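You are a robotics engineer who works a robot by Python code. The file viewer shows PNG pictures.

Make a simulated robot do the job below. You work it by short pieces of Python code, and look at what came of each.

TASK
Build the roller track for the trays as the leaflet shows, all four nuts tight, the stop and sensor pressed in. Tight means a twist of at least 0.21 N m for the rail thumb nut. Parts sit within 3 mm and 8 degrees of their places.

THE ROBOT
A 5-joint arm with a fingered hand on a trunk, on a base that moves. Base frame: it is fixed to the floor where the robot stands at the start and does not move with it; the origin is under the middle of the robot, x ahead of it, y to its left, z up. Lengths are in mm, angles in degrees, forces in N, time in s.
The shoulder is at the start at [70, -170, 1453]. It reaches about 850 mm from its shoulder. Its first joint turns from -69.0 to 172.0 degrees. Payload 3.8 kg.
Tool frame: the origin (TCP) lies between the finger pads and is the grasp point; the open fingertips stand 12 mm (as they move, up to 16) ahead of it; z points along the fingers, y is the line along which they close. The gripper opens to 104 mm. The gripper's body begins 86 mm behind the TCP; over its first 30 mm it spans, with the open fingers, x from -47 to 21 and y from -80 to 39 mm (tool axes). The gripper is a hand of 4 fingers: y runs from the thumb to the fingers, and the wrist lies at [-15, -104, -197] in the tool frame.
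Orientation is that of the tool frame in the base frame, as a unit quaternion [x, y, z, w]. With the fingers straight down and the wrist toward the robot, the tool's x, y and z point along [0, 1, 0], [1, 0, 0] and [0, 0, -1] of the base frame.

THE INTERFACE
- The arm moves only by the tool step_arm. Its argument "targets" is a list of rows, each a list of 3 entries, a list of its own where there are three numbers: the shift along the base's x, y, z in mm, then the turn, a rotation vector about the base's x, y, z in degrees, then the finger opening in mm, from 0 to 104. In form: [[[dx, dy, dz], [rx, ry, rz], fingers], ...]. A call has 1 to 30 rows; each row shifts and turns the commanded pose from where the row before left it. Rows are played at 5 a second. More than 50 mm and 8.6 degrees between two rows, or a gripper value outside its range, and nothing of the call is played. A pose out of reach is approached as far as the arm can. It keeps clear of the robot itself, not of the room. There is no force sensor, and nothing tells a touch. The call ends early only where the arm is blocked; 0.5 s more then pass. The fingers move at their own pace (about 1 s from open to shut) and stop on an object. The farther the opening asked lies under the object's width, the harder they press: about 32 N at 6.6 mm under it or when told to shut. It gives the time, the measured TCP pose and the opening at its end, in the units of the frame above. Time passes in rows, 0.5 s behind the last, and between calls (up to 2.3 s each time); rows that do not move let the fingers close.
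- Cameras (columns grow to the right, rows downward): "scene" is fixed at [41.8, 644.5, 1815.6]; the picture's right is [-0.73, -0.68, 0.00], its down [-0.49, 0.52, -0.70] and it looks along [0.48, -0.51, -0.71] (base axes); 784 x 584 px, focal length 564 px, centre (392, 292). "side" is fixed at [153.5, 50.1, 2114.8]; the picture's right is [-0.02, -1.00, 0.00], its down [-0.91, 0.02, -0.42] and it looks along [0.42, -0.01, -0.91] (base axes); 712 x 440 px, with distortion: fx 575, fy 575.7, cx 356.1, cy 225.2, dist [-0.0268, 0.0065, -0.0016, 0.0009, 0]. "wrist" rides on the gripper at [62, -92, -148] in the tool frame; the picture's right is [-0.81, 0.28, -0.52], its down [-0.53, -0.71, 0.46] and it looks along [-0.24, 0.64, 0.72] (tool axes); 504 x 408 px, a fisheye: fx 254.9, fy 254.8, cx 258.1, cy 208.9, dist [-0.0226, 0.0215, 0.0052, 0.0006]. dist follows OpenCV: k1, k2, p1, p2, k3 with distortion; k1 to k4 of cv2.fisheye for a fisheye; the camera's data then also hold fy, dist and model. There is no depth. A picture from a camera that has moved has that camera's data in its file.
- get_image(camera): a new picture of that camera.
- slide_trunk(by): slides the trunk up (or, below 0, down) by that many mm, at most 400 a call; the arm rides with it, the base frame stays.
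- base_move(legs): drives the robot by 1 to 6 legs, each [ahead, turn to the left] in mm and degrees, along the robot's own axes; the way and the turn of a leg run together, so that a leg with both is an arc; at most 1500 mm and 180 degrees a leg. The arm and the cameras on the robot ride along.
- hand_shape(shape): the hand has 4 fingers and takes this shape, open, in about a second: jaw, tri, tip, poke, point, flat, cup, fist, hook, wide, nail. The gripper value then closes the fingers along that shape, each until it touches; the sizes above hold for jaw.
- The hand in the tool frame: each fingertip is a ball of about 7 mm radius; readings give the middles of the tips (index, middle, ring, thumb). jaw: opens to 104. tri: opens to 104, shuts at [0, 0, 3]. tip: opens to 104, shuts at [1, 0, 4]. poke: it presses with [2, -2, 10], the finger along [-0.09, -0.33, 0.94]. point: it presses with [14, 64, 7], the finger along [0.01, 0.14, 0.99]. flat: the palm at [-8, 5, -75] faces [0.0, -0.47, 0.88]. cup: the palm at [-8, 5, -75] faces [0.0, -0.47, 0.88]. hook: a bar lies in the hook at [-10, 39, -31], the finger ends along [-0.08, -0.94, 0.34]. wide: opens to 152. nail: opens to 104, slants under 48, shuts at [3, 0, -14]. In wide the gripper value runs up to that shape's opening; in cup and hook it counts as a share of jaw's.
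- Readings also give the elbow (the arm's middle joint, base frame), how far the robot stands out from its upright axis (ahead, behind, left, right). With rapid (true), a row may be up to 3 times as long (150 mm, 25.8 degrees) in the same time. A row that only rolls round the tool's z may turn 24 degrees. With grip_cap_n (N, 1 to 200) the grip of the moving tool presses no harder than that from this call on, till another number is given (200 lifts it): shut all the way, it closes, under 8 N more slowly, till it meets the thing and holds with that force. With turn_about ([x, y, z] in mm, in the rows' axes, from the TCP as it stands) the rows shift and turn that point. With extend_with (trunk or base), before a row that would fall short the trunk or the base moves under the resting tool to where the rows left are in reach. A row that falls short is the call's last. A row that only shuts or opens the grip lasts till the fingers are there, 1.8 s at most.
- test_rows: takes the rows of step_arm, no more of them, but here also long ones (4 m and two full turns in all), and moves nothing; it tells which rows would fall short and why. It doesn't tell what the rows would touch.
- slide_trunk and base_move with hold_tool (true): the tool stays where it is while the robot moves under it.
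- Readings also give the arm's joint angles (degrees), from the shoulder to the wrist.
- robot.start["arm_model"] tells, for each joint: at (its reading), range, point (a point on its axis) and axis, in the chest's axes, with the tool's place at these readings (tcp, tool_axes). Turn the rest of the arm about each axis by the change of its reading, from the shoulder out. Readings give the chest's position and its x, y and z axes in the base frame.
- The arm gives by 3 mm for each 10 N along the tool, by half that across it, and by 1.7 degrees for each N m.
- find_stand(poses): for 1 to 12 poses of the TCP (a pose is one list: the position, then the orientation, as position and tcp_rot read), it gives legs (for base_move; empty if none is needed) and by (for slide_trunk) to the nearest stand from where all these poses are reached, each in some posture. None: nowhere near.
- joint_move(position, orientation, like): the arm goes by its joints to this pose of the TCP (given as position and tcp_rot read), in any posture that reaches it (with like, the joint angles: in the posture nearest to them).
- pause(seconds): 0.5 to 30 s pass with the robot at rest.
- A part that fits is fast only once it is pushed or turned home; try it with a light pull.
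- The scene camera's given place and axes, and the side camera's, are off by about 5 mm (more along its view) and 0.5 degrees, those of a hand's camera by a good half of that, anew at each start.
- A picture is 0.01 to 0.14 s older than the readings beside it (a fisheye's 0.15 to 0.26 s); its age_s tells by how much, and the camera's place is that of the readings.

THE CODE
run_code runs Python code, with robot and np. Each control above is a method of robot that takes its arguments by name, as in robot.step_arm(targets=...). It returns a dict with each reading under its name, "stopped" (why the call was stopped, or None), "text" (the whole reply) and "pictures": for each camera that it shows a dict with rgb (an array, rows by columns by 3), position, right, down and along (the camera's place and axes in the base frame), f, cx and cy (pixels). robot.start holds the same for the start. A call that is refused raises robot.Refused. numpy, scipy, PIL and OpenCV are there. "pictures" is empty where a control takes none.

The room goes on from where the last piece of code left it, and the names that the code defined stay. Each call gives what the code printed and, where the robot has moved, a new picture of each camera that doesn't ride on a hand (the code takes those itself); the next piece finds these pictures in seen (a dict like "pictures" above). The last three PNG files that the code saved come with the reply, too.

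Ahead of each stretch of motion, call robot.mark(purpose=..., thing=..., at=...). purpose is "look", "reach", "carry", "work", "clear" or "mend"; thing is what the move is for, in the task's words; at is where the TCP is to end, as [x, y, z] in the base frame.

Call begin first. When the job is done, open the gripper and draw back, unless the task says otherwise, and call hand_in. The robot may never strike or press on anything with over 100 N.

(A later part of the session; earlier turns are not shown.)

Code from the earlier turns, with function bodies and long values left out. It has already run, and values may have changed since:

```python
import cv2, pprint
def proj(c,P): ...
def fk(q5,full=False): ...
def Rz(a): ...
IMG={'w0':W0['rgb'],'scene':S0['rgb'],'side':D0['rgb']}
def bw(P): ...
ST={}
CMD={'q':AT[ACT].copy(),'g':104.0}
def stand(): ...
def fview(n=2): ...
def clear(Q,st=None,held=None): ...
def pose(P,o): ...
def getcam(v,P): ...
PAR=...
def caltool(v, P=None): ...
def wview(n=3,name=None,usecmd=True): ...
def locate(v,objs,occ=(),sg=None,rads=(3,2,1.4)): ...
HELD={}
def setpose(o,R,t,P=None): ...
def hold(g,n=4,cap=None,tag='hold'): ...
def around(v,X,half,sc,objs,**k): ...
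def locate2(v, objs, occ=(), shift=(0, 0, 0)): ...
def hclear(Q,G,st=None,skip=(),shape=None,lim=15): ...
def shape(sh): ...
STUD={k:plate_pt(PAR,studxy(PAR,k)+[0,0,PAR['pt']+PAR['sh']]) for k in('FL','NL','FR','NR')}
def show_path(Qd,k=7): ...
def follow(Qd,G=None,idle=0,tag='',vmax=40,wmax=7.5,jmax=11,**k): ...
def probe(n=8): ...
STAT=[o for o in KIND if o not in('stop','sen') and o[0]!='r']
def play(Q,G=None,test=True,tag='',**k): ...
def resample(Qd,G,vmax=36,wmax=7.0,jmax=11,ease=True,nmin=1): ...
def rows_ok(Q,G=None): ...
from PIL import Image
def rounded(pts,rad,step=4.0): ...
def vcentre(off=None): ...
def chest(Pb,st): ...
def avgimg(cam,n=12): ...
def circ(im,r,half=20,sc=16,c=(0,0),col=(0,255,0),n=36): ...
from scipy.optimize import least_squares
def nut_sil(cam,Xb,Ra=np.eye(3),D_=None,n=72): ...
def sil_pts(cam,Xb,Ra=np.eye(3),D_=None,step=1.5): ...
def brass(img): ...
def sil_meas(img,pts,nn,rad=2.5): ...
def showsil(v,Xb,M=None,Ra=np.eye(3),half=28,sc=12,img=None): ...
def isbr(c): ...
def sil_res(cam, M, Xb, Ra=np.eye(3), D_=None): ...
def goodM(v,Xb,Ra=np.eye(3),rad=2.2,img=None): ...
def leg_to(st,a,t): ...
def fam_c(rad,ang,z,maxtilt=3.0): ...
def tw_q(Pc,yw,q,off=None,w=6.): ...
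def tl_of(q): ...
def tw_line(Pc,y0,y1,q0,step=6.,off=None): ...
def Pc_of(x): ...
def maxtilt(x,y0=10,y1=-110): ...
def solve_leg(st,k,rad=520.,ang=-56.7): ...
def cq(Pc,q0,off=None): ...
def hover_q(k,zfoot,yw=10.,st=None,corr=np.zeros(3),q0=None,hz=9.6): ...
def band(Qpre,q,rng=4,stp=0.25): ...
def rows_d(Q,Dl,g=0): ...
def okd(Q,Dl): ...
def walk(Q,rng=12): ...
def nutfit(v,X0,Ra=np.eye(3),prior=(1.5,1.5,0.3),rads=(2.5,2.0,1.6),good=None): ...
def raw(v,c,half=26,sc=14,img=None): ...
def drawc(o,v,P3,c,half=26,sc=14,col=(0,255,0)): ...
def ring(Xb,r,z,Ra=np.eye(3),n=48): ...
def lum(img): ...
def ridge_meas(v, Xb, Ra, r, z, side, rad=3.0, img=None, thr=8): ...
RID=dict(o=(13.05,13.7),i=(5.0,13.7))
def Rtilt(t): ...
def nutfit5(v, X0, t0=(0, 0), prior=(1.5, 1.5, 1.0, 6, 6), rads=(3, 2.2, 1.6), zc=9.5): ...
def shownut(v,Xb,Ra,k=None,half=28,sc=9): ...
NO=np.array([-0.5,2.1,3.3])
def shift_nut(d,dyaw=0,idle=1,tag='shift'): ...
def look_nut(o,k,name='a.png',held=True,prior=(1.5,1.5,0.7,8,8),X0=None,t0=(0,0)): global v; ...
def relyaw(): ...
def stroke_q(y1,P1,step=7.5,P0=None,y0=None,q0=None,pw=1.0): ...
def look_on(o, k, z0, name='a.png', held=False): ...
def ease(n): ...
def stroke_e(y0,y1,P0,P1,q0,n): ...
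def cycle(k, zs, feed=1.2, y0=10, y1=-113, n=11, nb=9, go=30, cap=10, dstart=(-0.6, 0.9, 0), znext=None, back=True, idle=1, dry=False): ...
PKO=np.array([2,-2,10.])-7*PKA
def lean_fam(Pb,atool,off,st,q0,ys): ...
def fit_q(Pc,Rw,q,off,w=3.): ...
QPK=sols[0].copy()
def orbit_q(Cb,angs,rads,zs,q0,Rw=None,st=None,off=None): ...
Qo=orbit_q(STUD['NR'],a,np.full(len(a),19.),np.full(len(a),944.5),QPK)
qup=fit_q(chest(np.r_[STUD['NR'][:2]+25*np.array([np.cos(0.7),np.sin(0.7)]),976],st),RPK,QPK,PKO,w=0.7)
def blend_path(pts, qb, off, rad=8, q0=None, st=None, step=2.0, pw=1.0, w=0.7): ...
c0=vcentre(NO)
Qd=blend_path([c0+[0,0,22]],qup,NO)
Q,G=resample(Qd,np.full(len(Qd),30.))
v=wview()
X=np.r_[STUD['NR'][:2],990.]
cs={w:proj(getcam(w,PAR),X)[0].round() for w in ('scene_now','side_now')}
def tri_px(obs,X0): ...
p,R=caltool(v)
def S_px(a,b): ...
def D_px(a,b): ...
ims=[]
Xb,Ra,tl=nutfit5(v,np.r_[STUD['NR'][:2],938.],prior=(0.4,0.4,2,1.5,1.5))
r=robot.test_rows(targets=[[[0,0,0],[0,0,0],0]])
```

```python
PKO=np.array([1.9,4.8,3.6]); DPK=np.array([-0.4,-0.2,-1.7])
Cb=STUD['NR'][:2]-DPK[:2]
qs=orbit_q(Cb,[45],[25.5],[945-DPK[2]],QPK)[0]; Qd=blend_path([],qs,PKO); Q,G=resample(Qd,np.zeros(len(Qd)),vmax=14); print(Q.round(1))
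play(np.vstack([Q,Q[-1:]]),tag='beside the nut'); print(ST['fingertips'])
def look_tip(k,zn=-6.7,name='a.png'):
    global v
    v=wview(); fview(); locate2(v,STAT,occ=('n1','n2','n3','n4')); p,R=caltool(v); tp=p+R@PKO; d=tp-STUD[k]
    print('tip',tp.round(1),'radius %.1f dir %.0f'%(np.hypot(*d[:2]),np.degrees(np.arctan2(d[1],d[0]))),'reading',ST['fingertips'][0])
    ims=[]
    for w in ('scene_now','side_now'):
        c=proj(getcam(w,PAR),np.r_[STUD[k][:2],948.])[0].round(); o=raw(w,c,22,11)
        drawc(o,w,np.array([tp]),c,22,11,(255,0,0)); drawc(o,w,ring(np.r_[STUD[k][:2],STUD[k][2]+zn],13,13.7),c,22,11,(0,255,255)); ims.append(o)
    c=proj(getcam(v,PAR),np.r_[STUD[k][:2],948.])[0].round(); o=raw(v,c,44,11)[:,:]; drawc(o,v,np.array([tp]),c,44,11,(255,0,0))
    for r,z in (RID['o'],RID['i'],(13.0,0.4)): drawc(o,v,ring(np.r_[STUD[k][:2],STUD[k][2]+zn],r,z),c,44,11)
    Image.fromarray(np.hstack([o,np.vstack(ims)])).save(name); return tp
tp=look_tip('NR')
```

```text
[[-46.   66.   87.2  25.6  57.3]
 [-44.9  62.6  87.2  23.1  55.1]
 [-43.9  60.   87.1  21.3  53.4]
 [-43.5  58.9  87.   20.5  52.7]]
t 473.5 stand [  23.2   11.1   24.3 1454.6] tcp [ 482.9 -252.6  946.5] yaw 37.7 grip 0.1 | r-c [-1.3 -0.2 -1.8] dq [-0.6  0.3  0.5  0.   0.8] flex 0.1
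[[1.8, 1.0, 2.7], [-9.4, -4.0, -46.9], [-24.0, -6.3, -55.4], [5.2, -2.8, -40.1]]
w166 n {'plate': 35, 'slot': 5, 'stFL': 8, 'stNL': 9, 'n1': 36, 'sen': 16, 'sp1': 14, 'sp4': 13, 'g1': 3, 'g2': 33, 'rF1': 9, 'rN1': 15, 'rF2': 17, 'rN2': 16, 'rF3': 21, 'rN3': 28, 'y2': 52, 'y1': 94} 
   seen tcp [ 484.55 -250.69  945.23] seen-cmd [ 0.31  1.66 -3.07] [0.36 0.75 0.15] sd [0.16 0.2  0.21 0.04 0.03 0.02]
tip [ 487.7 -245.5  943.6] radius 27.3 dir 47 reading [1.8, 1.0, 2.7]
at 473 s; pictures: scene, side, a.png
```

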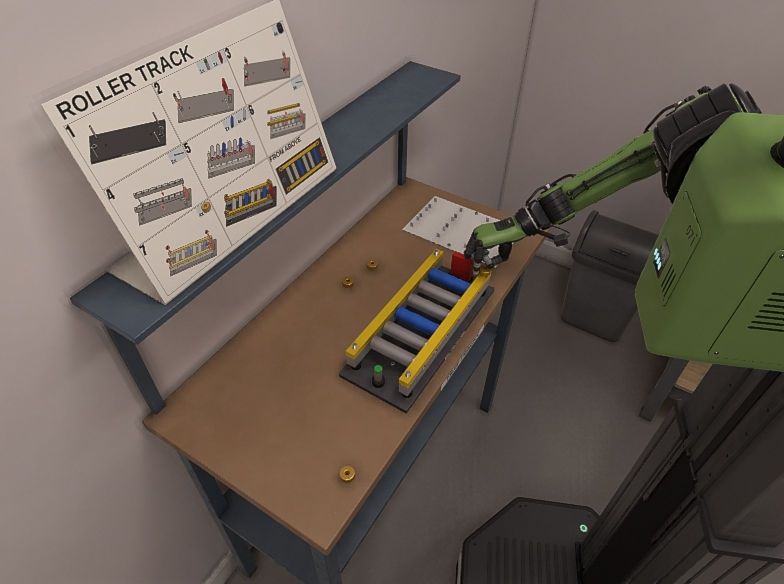

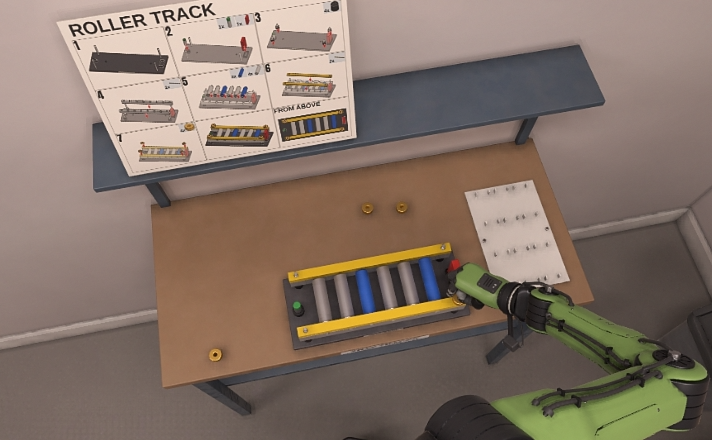

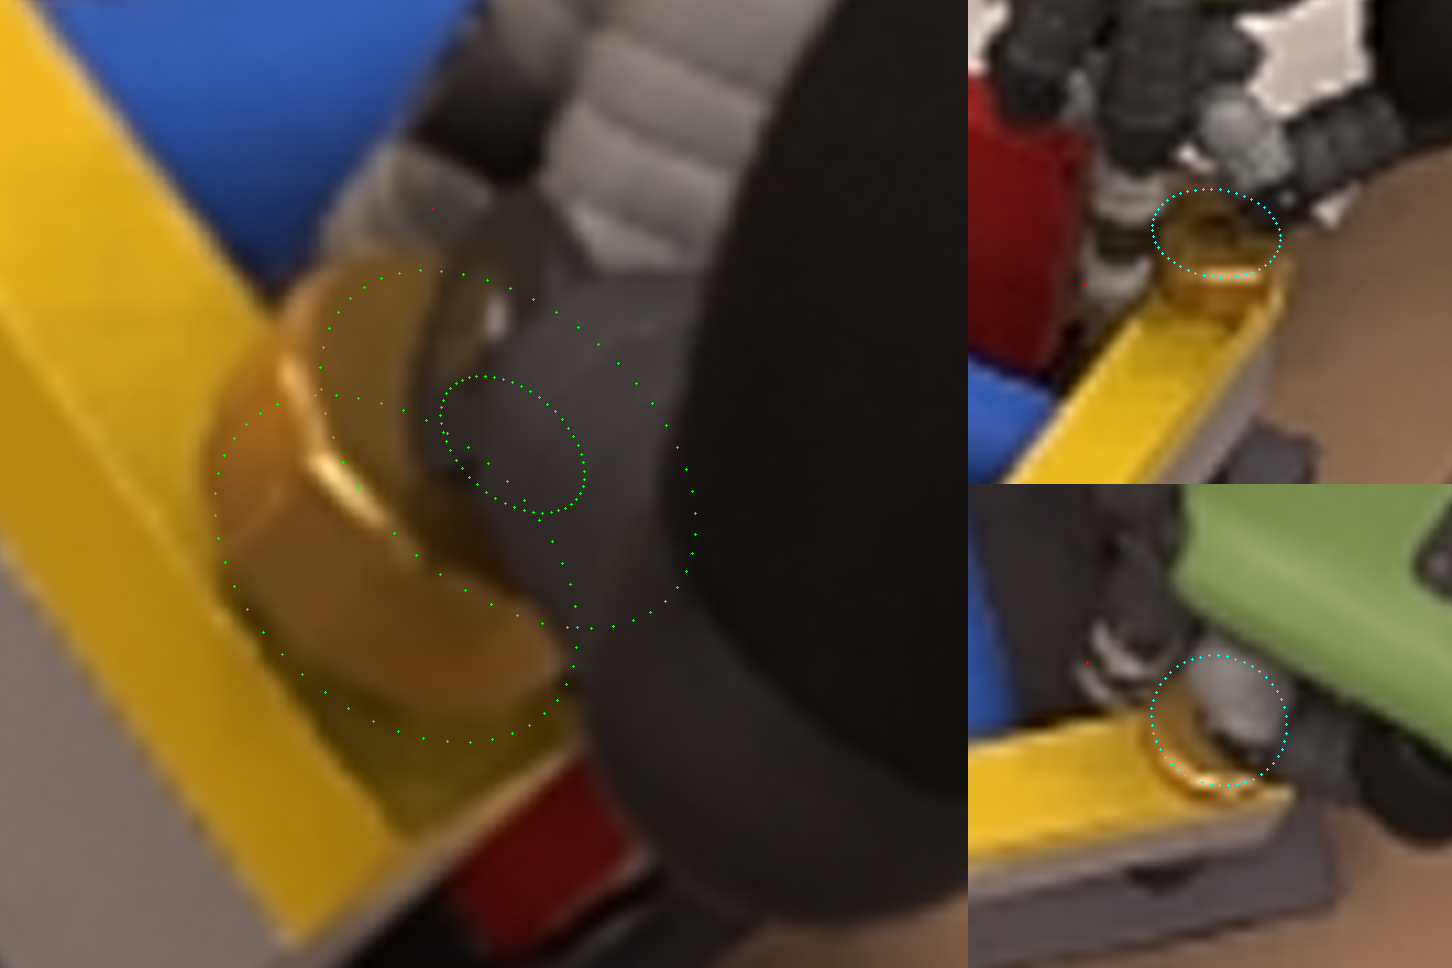

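```python
p_,T_=probe(8); print('tips rel. to cmd tcp, tool axes',(T_@ (ST['Rc']@CMD['R'])).round(1))
tp=look_tip('NR',name='b.png'); ims=[]
As=avgimg('scene',10); Ad=avgimg('side',10)
for w,A in (('scene_now',As),('side_now',Ad)):
    c=proj(getcam(w,PAR),np.r_[STUD['NR'][:2]+[7,7],948.])[0].round(); o=raw(w,c,14,26,img=np.clip(A,0,255)**0.7*255**0.3)
    drawc(o,w,ring(np.r_[STUD['NR'][:2],938.1],13.4,13.0,n=72),c,14,26,(0,255,255)); drawc(o,w,ring(np.r_[STUD['NR'][:2],938.1],4.2,14),c,14,26,(0,255,255))
    T3=np.r_[STUD['NR'][:2]+20.4*np.array([np.cos(0.82),np.sin(0.82)]),944.]; cam=getcam(w,PAR); u=proj(cam,T3)[0]; rr=7*np.linalg.norm(proj(cam,T3+np.array(cam['right']))[0]-u)
    cv2.circle(o,tuple(((u-c+14)*26).round().astype(int).tolist()),int(rr*26),(255,0,0),1); ims.append(o)
Image.fromarray(np.hstack(ims)).save('a.png')
```

```text
tips rel. to cmd tcp, tool axes [[  2.    1.    2.9]
 [ -9.4  -3.9 -46.9]
 [-25.5  -6.9 -54.9]
 [  5.7  -2.8 -41. ]]
w167 n {'plate': 35, 'slot': 5, 'stFL': 8, 'stNL': 9, 'n1': 35, 'sen': 16, 'sp1': 14, 'sp4': 14, 'g1': 3, 'g2': 33, 'rF1': 10, 'rN1': 14, 'rF2': 17, 'rN2': 17, 'rF3': 21, 'rN3': 28, 'y2': 52, 'y1': 93} 
   seen tcp [ 484.56 -250.72  945.25] seen-cmd [ 0.32  1.63 -3.06] [0.36 0.74 0.16] sd [0.16 0.2  0.21 0.04 0.03 0.02]
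tip [ 487.7 -245.5  943.6] radius 27.3 dir 47 reading [1.8, 1.0, 2.7]
at 473 s; pictures: scene, side, b.png, a.png
```

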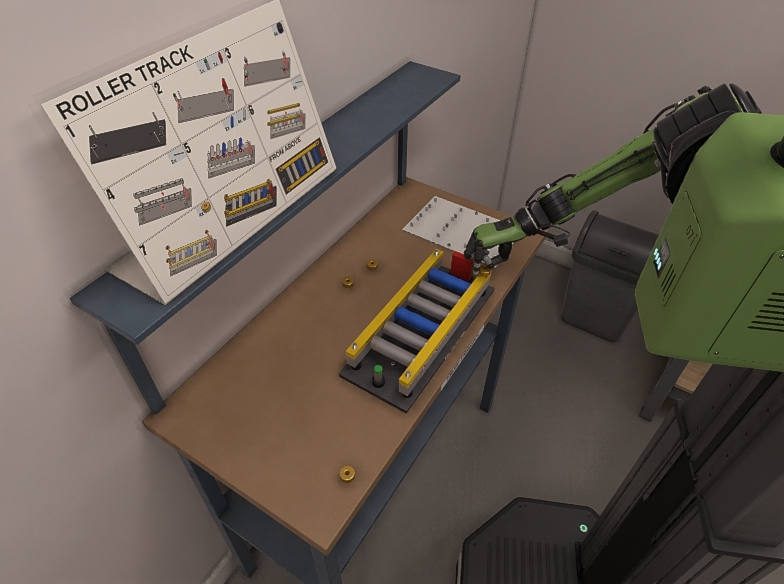

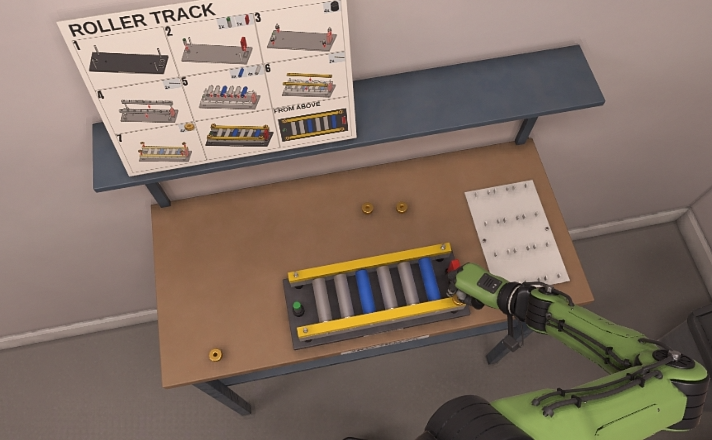

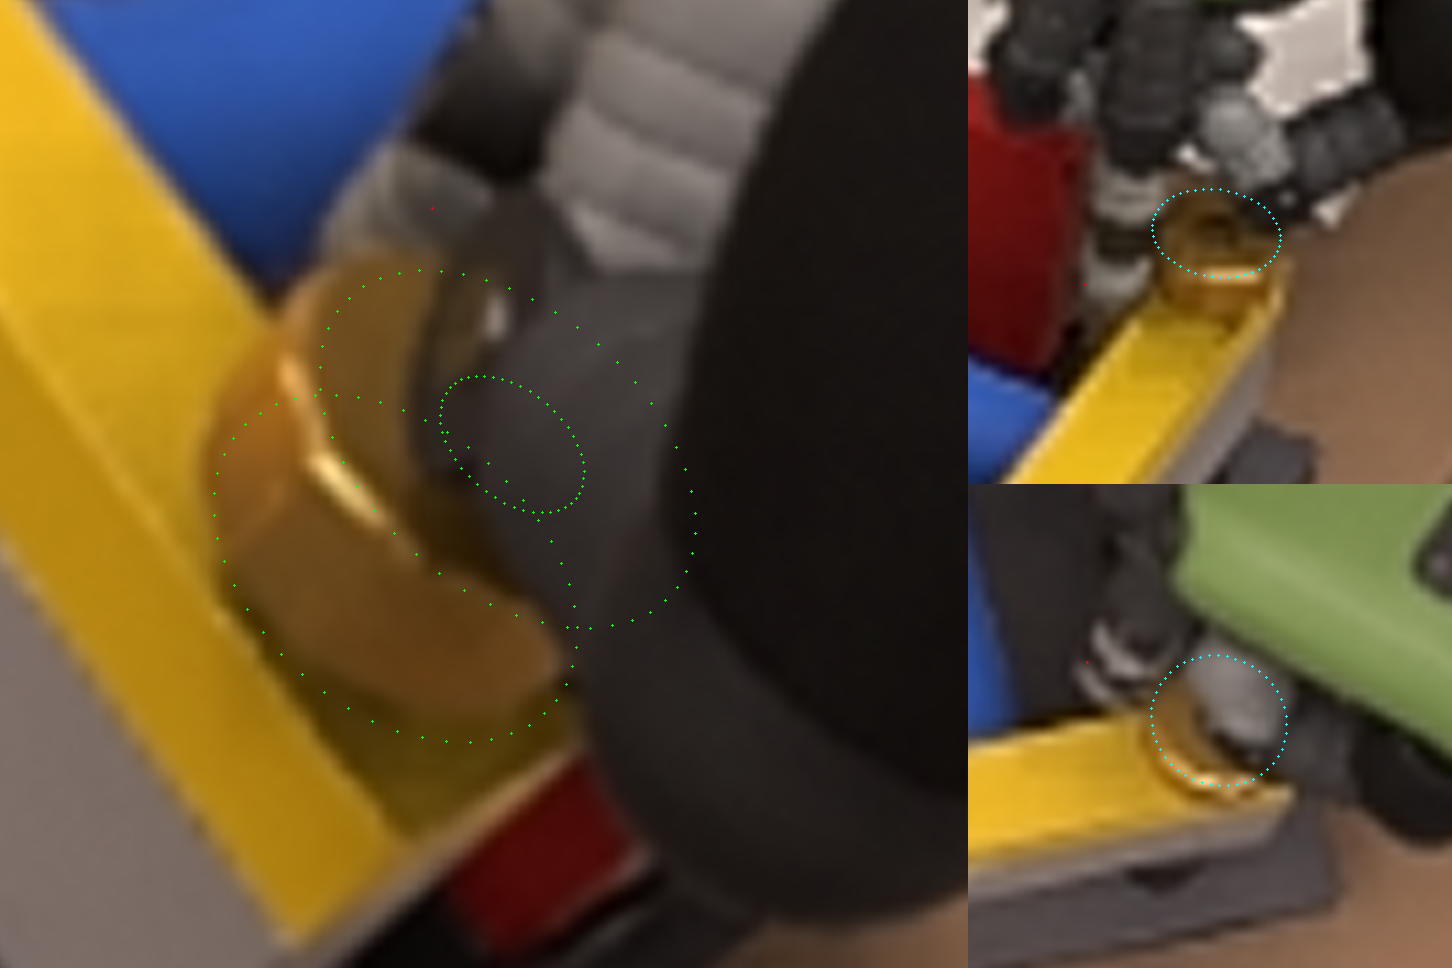

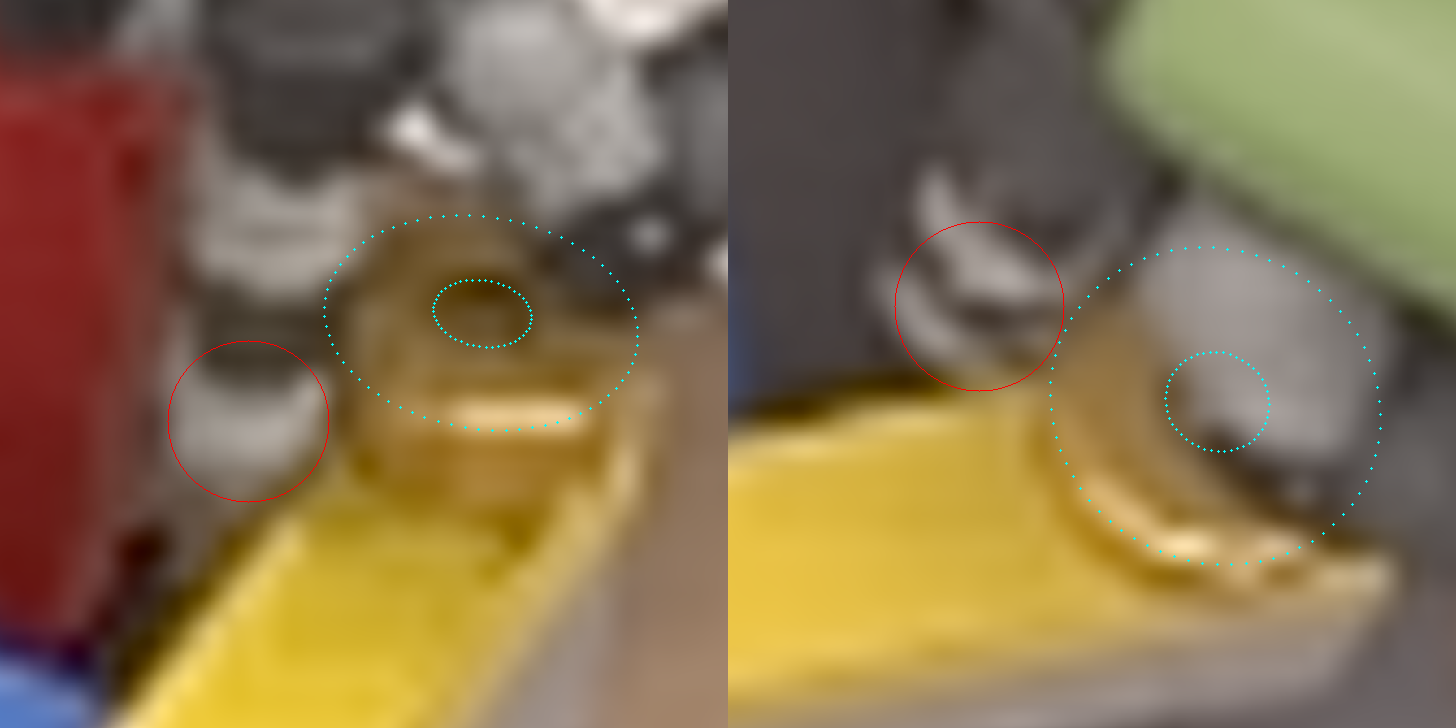

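```python
PKO=np.array([2.0,0.8,3.0]); tip_true=np.r_[STUD['NR'][:2]+21.2*np.array([np.cos(0.82),np.sin(0.82)]),944.3]; DPK=tip_true-vcentre(PKO); print(DPK)
def spin(k,a0,turns,r0=None,rad=18.8,z=944.5,per=12,rout=None,idle=1,dry=False,DP=None):
    DP=DPK if DP is None else DP; Cb=STUD[k][:2]-DP[:2]; n=int(round(turns*per)); a=a0-360./per*np.arange(1,n+1)
    r=np.full(n,rad,float)
    if r0 is not None: r[0]=(r0+rad)/2
    if rout is not None: r[-1]=rout
    Q=orbit_q(Cb,a,r,np.full(n,z-DP[2]),CMD['q']); Q=np.vstack([Q]+[Q[-1:]]*idle)
    if dry: return Q
    for i in range(0,len(Q),30): play(Q[i:i+30],np.zeros(len(Q[i:i+30])),tag='spin')
    return a[-1]
a_end=spin('NR',47,1.25,r0=20.5); print(a_end,ST['fingertips'])
Xn=look_on('n4','NR',-8.5); p,R=caltool(v); d=p+R@PKO-STUD['NR']; print('free tip radius',np.hypot(*d[:2]),d)
```

```text
[-0.81 -0.33 -1.61]
t 476.8 stand [  23.    11.    24.3 1454.6] tcp [ 483.7 -282.   946.2] yaw 38.9 grip 0.1 | r-c [ 0.1 -1.4 -2.3] dq [-0.3 -0.1  0.2  0.1  0.3] flex 0.1
-403.0 [[2.7, -0.2, 3.2], [-9.4, -4.0, -46.9], [-24.0, -6.3, -55.4], [5.2, -2.8, -40.1]]
w168 n {'slot': 14, 'stFL': 9, 'stNL': 9, 'n1': 38, 'n2': 3, 'sen': 12, 'stop': 3, 'sp1': 13, 'sp4': 15, 'g1': 4, 'g2': 41, 'rF1': 16, 'rN1': 15, 'rF2': 17, 'rN2': 19, 'rF3': 19, 'rN3': 22, 'y2': 58, 'y1': 103} 
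   seen tcp [ 485.66 -278.82  946.92] seen-cmd [ 2.06  1.85 -1.58] [ 0.21  0.35 -0.28] sd [0.17 0.24 0.23 0.05 0.04 0.03]
   foot - stud [-0.75  0.23 -5.97] lean [-0.7  0.4] centre in tool [21.89 -4.4  -1.08] (44, 19, 10) give -2.3 tilt 0.14
free tip radius 19.72226205677944 [ 16.61 -10.63  -0.3 ]
at 477 s; pictures: scene, side, a.png
```

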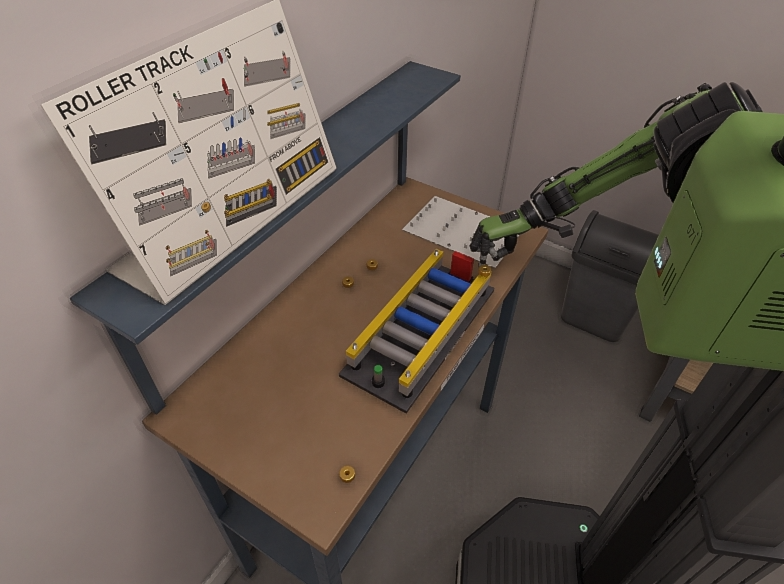

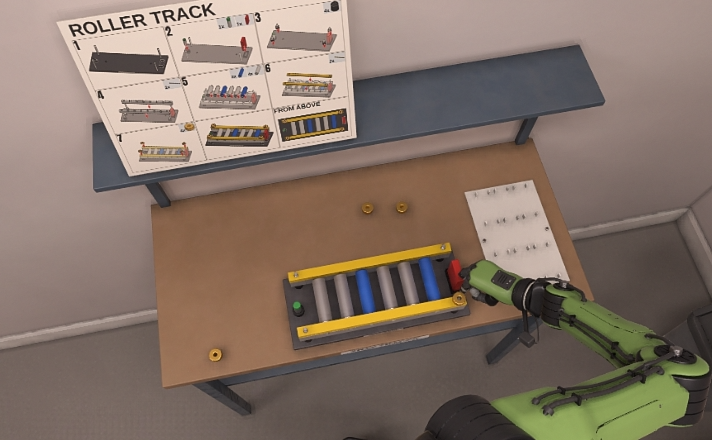

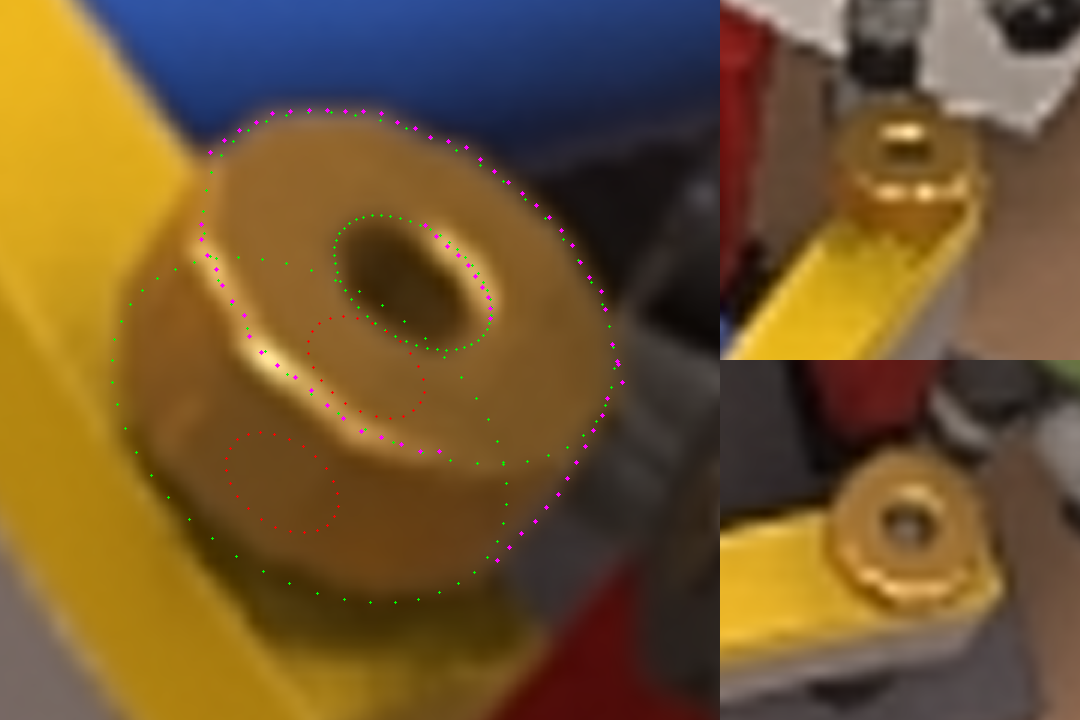

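```python
def nut_z(v,k,z0,bias=(0,0)):
    Xb,Ra,tl=nutfit5(v,np.r_[STUD[k][:2]+bias,STUD[k][2]+z0],prior=(0.05,0.05,3,0.3,0.3)); return Xb[2]-STUD[k][2]
print('before',nut_z(v,'NR',-6.5,(-0.3,0.6)),'earlier',nut_z('w165','NR',-6.5,(-0.3,0.6)))
a_end=spin('NR',a_end,1.0,r0=17.5,rad=15.6); print(a_end,ST['fingertips'])
Xn=look_on('n4','NR',-7.5); p,R=caltool(v); d=p+R@PKO-STUD['NR']; print('free tip radius',np.hypot(*d[:2]),d,'z',nut_z(v,'NR',-7.5,(-0.3,0.6)))
```

```text
before -6.479030066329187 earlier -6.34835186318287
t 479.9 stand [  23.1   11.    24.3 1454.6] tcp [ 483.4 -278.4  947.5] yaw 38.9 grip 0.1 | r-c [ 2.1  0.1 -1. ] dq [-0.4  0.2  0.7 -0.7  0.5] flex -0.7
-763.0 [[1.9, 2.9, 3.7], [-9.4, -4.0, -46.9], [-24.0, -6.3, -55.4], [5.2, -2.8, -40.1]]
w169 n {'slot': 16, 'stFL': 8, 'stNL': 9, 'n1': 40, 'sen': 12, 'sp1': 13, 'sp4': 14, 'g1': 4, 'g2': 42, 'rF1': 14, 'rN1': 14, 'rF2': 17, 'rN2': 19, 'rF3': 20, 'rN3': 22, 'y2': 59, 'y1': 103} 
   seen tcp [ 482.23 -278.16  947.19] seen-cmd [ 0.95  0.34 -1.31] [-0.12  0.66  0.01] sd [0.18 0.26 0.25 0.05 0.04 0.03]
   foot - stud [-0.68  0.38 -7.13] lean [-0.5  0.3] centre in tool [19.11 -2.4   0.92] (39, 22, 10) give -1.0 tilt -0.69
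free tip radius 16.497976596429748 [13.14 -9.98 -0.04] z -7.518802065608952
at 480 s; pictures: scene, side, a.png
```

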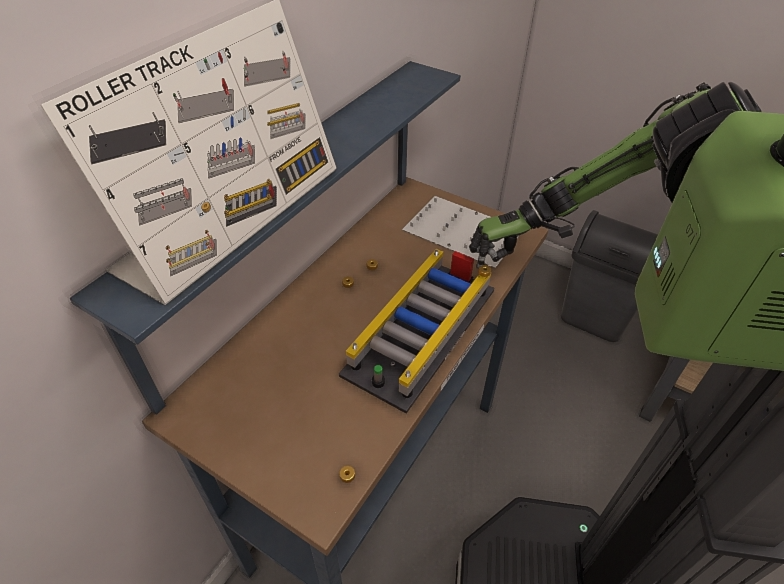

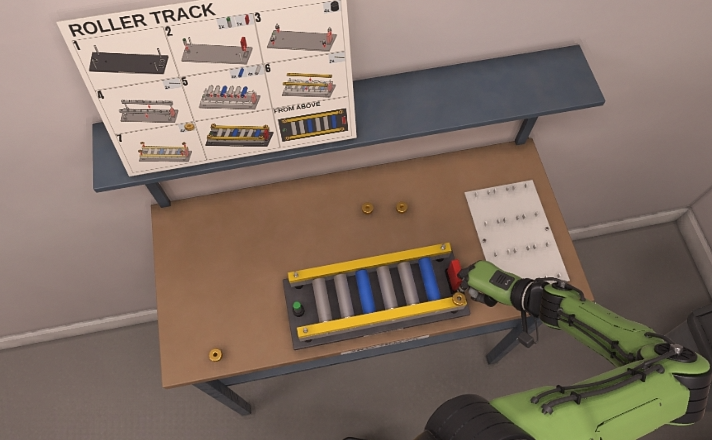

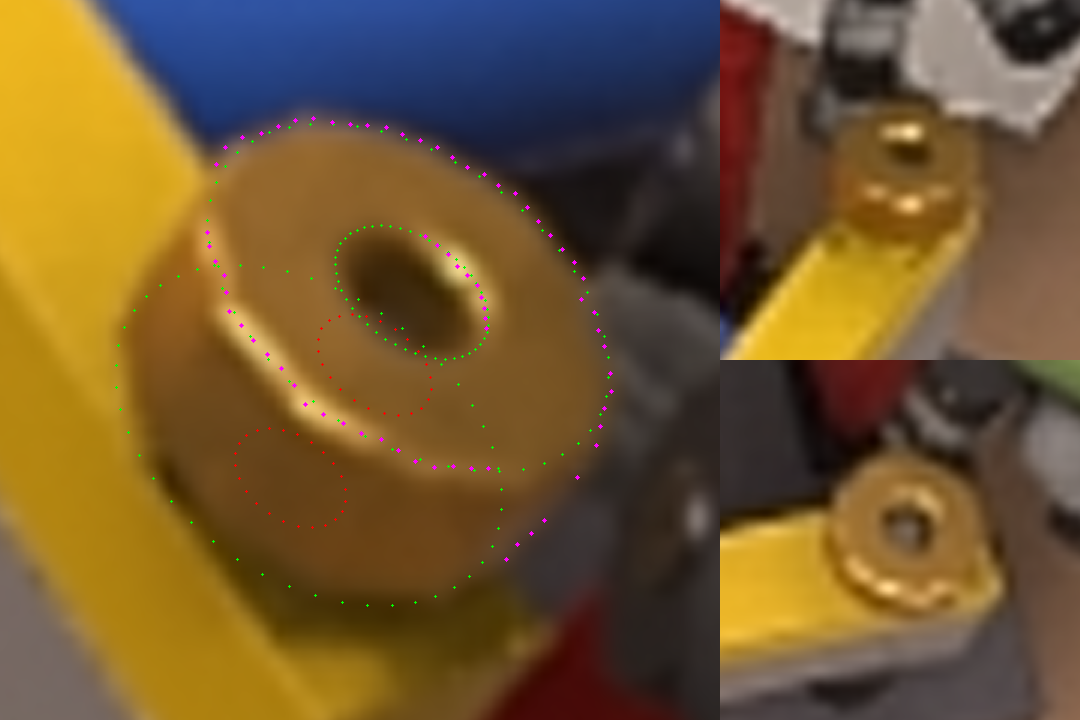

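```python
a_end=spin('NR',a_end,3.0,rad=15.0,z=944.2,per=10,idle=0); hold(0,1); print(a_end,ST['fingertips'])
Xn=look_on('n4','NR',-10.5); p,R=caltool(v); d=p+R@PKO-STUD['NR']; print('free tip radius',np.hypot(*d[:2]),d,'z',nut_z(v,'NR',-10.5,(-0.3,0.6)))
```

```text
t 486.4 stand [  23.1   11.    24.3 1454.6] tcp [ 486.5 -276.5  945.3] yaw 39.1 grip 0.1 | r-c [ 5.6  1.5 -2.9] dq [-0.5  0.3  0.5 -0.3  0.6] flex -3.5
t 487.1 stand [  22.9   11.    24.3 1454.6] tcp [ 480.6 -279.   946.2] yaw 38.9 grip 0.1 | r-c [-0.2 -0.9 -2. ] dq [-0.4  0.2  0.2 -0.1  0.8] flex 0.2
tips [[0.4, 4.9, 4.7], [-9.4, -4.0, -46.9], [-24.0, -6.3, -55.4], [5.2, -2.8, -40.1]]
-1843.0 [[0.4, 4.9, 4.7], [-9.4, -4.0, -46.9], [-24.0, -6.3, -55.4], [5.2, -2.8, -40.1]]
w170 n {'slot': 14, 'stFL': 8, 'stNL': 9, 'n1': 38, 'n2': 3, 'sen': 13, 'stop': 3, 'sp1': 15, 'sp4': 15, 'g1': 4, 'g2': 42, 'rF1': 17, 'rN1': 14, 'rF2': 17, 'rN2': 19, 'rF3': 18, 'rN3': 22, 'y2': 58, 'y1': 99} 
   seen tcp [ 481.81 -280.34  945.42] seen-cmd [ 0.97 -2.26 -2.78] [ 0.33  0.82 -0.08] sd [0.18 0.25 0.24 0.05 0.04 0.03]
   foot - stud [-0.23  0.38 -7.66] lean [-1.   0.8] centre in tool [20.4  -0.15  0.68] (40, 22, 10) give -2.0 tilt 0.24
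free tip radius 17.579702946034654 [ 12.71 -12.14  -1.79] z -7.790085397036705
at 487 s; pictures: scene, side, a.png
```

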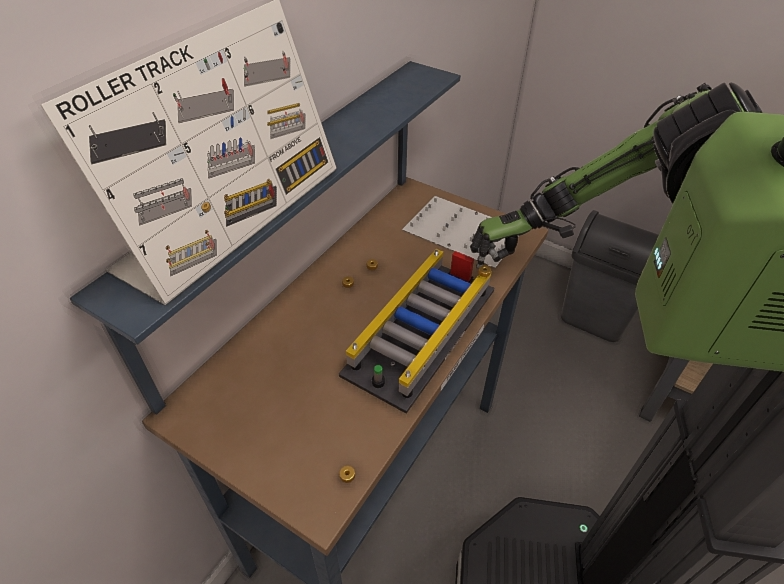

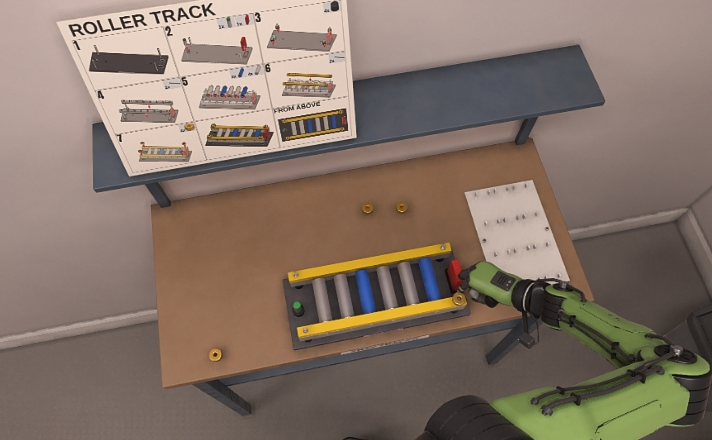

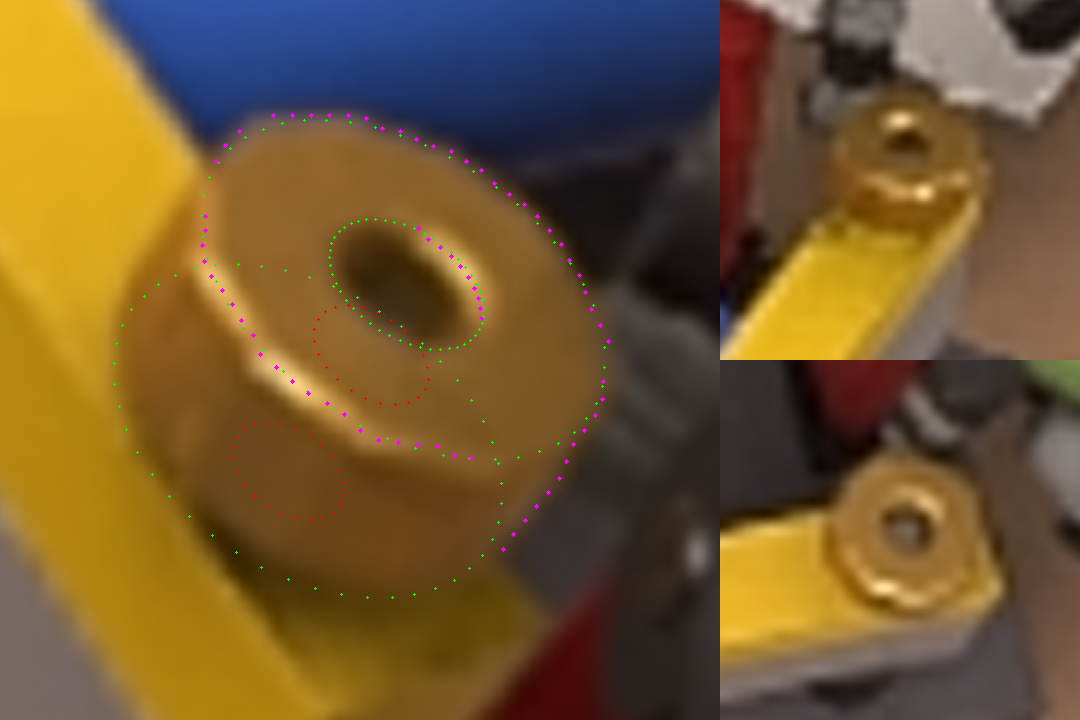

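```python
setpose('n4',np.eye(3),np.r_[STUD['NR'][:2],937.05]); X=np.r_[STUD['NR'][:2],935.]
print(pose(PAR,'y1'),{k:round(x,2) for k,x in PAR.items() if k.startswith(('y1','y2','cap','g1','g2','rail','sp','y')) and not k.startswith('w')})
a=around(v,X,50,9,['y1','g2','n4']); b=np.vstack([around('scene_now',X,25,9,['y1','n4']),around('side_now',X,25,9,['y1','n4'])])
Image.fromarray(np.hstack([a,b])).save('a.png')
c=proj(getcam(v,PAR),X)[0].round(); Image.fromarray(raw(v,c,50,11,img=np.clip(IMG[v],0,255)**0.7*255**0.3)).save('b.png')
```

```text
(array([[ 1.,  0.,  0.],
       [-0.,  1.,  0.],
       [ 0.,  0.,  1.]]), array([ 469.04, -100.09,  920.7 ])) {'spr': 10.68, 'sph': 18.35, 'sphr': 4.3, 'yL': 363.98, 'yW': 20.39, 'yH': 12.7, 'yhr': 4.55, 'sp1.x': np.float64(469.31), 'sp1.y': np.float64(64.76), 'sp2.x': np.float64(593.1), 'sp2.y': np.float64(64.62), 'sp3.x': np.float64(592.75), 'sp3.y': np.float64(-265.51), 'sp4.x': np.float64(468.95), 'sp4.y': np.float64(-265.37), 'y1.x': 469.04, 'y1.y': -100.09, 'y1.yaw': -0.12, 'y2.x': 593.2, 'y2.y': -100.84, 'y2.yaw': -0.2, 'g1.x': 593.0, 'g1.y': -100.89, 'g1.yaw': -0.05, 'g2.x': 469.41, 'g2.y': -100.07, 'g2.yaw': -0.06, 'sp1.z': np.float64(9.99), 'sp1.rx': np.float64(0.0), 'sp1.ry': np.float64(0.0), 'sp1.yaw': np.float64(0.0), 'sp2.z': np.float64(9.99), 'sp2.rx': np.float64(0.0), 'sp2.ry': np.float64(0.0), 'sp2.yaw': np.float64(0.0), 'sp3.z': np.float64(9.99), 'sp3.rx': np.float64(0.0), 'sp3.ry': np.float64(0.0), 'sp3.yaw': np.float64(0.0), 'sp4.z': np.float64(9.99), 'sp4.rx': np.float64(0.0), 'sp4.ry': np.float64(0.0), 'sp4.yaw': np.float64(0.0), 'g1.z': 31.1, 'g1.rx': 0.02, 'g1.ry': -0.12, 'g2.z': 30.99, 'g2.rx': 0.01, 'g2.ry': 0.39, 'y2.z': 58.76, 'y2.rx': 0.0, 'y2.ry': 0.0, 'y1.z': 58.76, 'y1.rx': 0.0, 'y1.ry': 0.0}
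at 487 s; pictures: a.png, b.png
```

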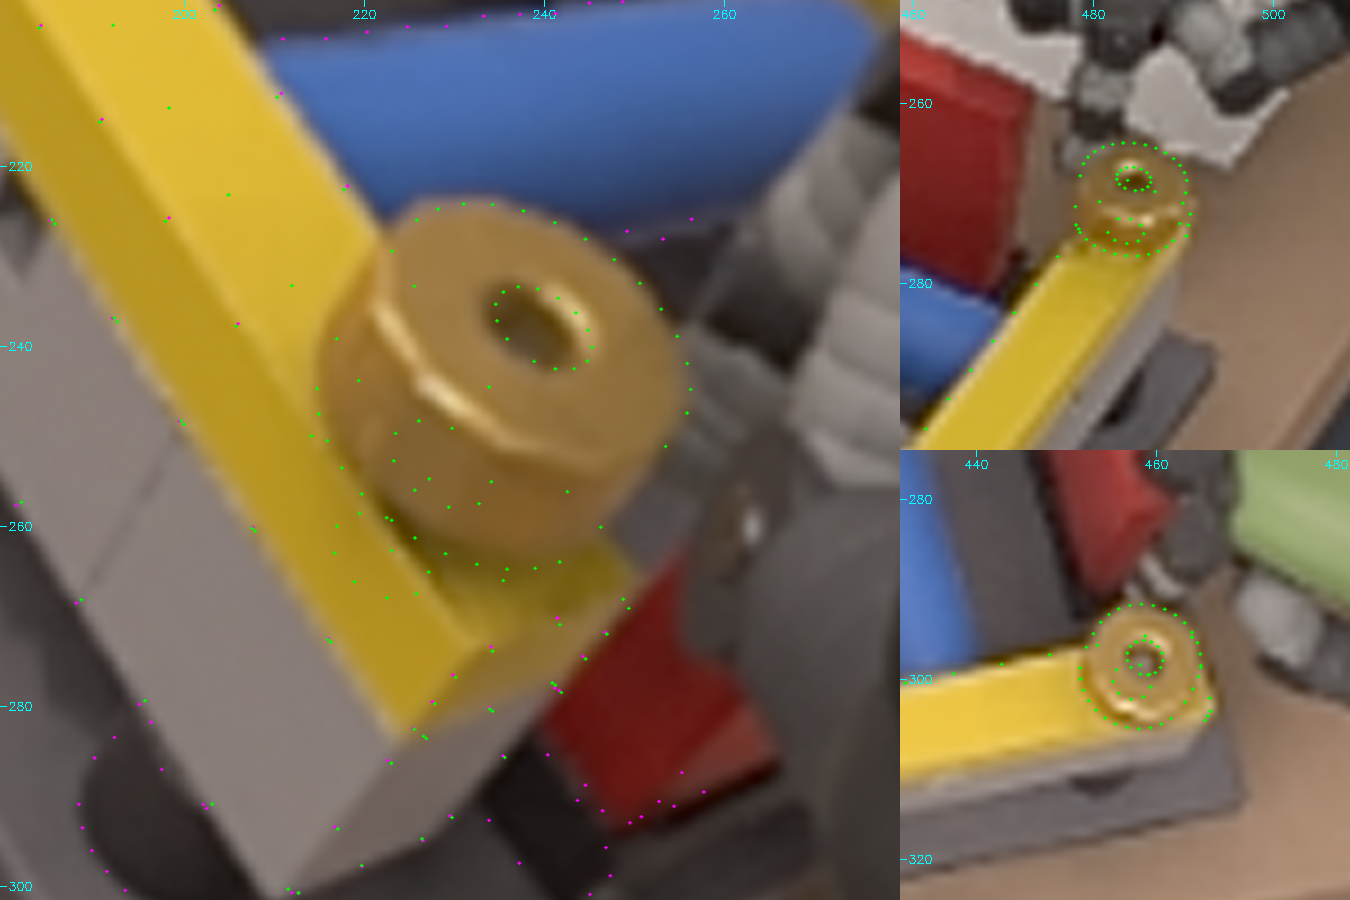

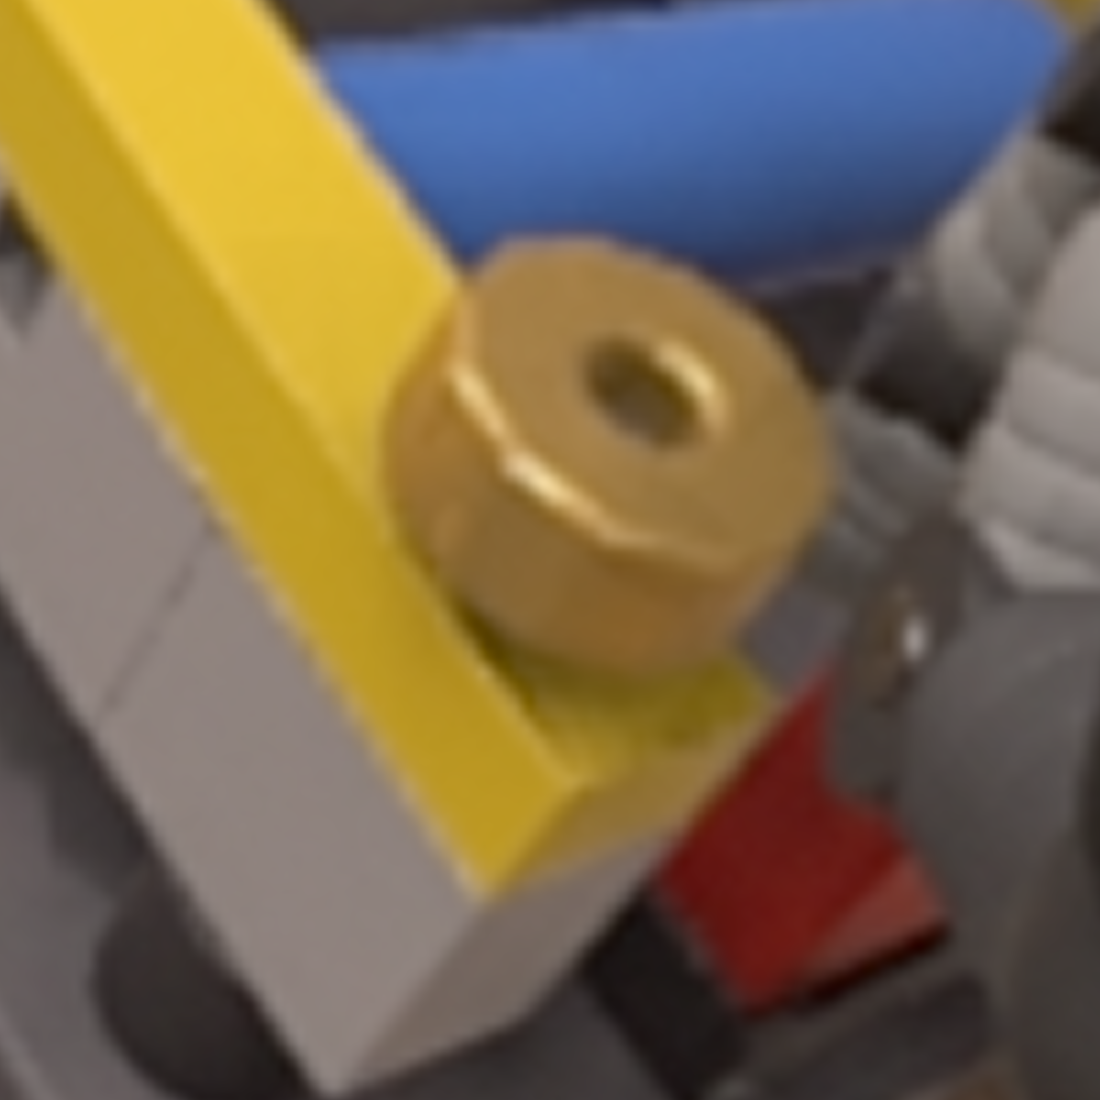

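```python
def spin(k,a0,turns,r0=None,rad=14,z=944.5,per=12,rout=None,idle=2,dry=False,DP=None,cap=200):
    DP=DPK if DP is None else DP; Cb=STUD[k][:2]-DP[:2]; n=int(round(turns*per)); a=a0-360./per*np.arange(1,n+1)
    r=np.full(n,rad,float)
    if r0 is not None: r[0]=(r0+rad)/2
    if rout is not None: r[-1]=rout
    Q=orbit_q(Cb,a,r,np.full(n,z-DP[2]),CMD['q']); Q=np.vstack([Q]+[Q[-1:]]*idle)
    if dry: return Q
    for i in range(0,len(Q),30): play(Q[i:i+30],np.zeros(len(Q[i:i+30])),tag='spin',grip_cap_n=cap)
    return a[-1]
a_end=spin('NR',a_end,1.0,rad=13.3,z=945.0,per=12); print(a_end,ST['fingertips'])
Xn=look_on('n4','NR',-8.5); p,R=caltool(v); d=p+R@PKO-STUD['NR']; print('free tip radius',np.hypot(*d[:2]),d,'z',nut_z(v,'NR',-8.5,(-0.3,0.6)))
```

```text
t 490.4 stand [  22.9   11.    24.3 1454.6] tcp [ 482.4 -278.7  945.4] yaw 39.4 grip 0.1 | r-c [ 2.8 -1.8 -3.6] dq [-0.3  0.1  0.1  0.4  0.7] flex -1.4
-2203.0 [[1.1, 6.8, 4.6], [-9.4, -4.0, -46.9], [-24.0, -6.3, -55.4], [5.2, -2.8, -40.1]]
w171 n {'slot': 9, 'stFL': 9, 'stNL': 7, 'n1': 39, 'sen': 13, 'sp1': 15, 'sp4': 16, 'g1': 4, 'g2': 33, 'rN1': 15, 'rF2': 18, 'rN2': 16, 'rF3': 14, 'rN3': 16, 'y2': 56, 'y1': 93} 
   seen tcp [ 479.84 -275.18  946.63] seen-cmd [ 0.22  1.75 -2.36] [0.86 0.42 0.5 ] sd [0.19 0.27 0.26 0.05 0.04 0.03]
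   foot - stud [ 0.17  0.05 -9.27] lean [ 0.8 -1. ] centre in tool [14.04 -2.37  2.32] (35, 21, 10) give -3.6 tilt -1.37
free tip radius 12.77083522749488 [10.71 -6.96 -0.55] z -8.830578643729154
at 490 s; pictures: scene, side, a.png
```

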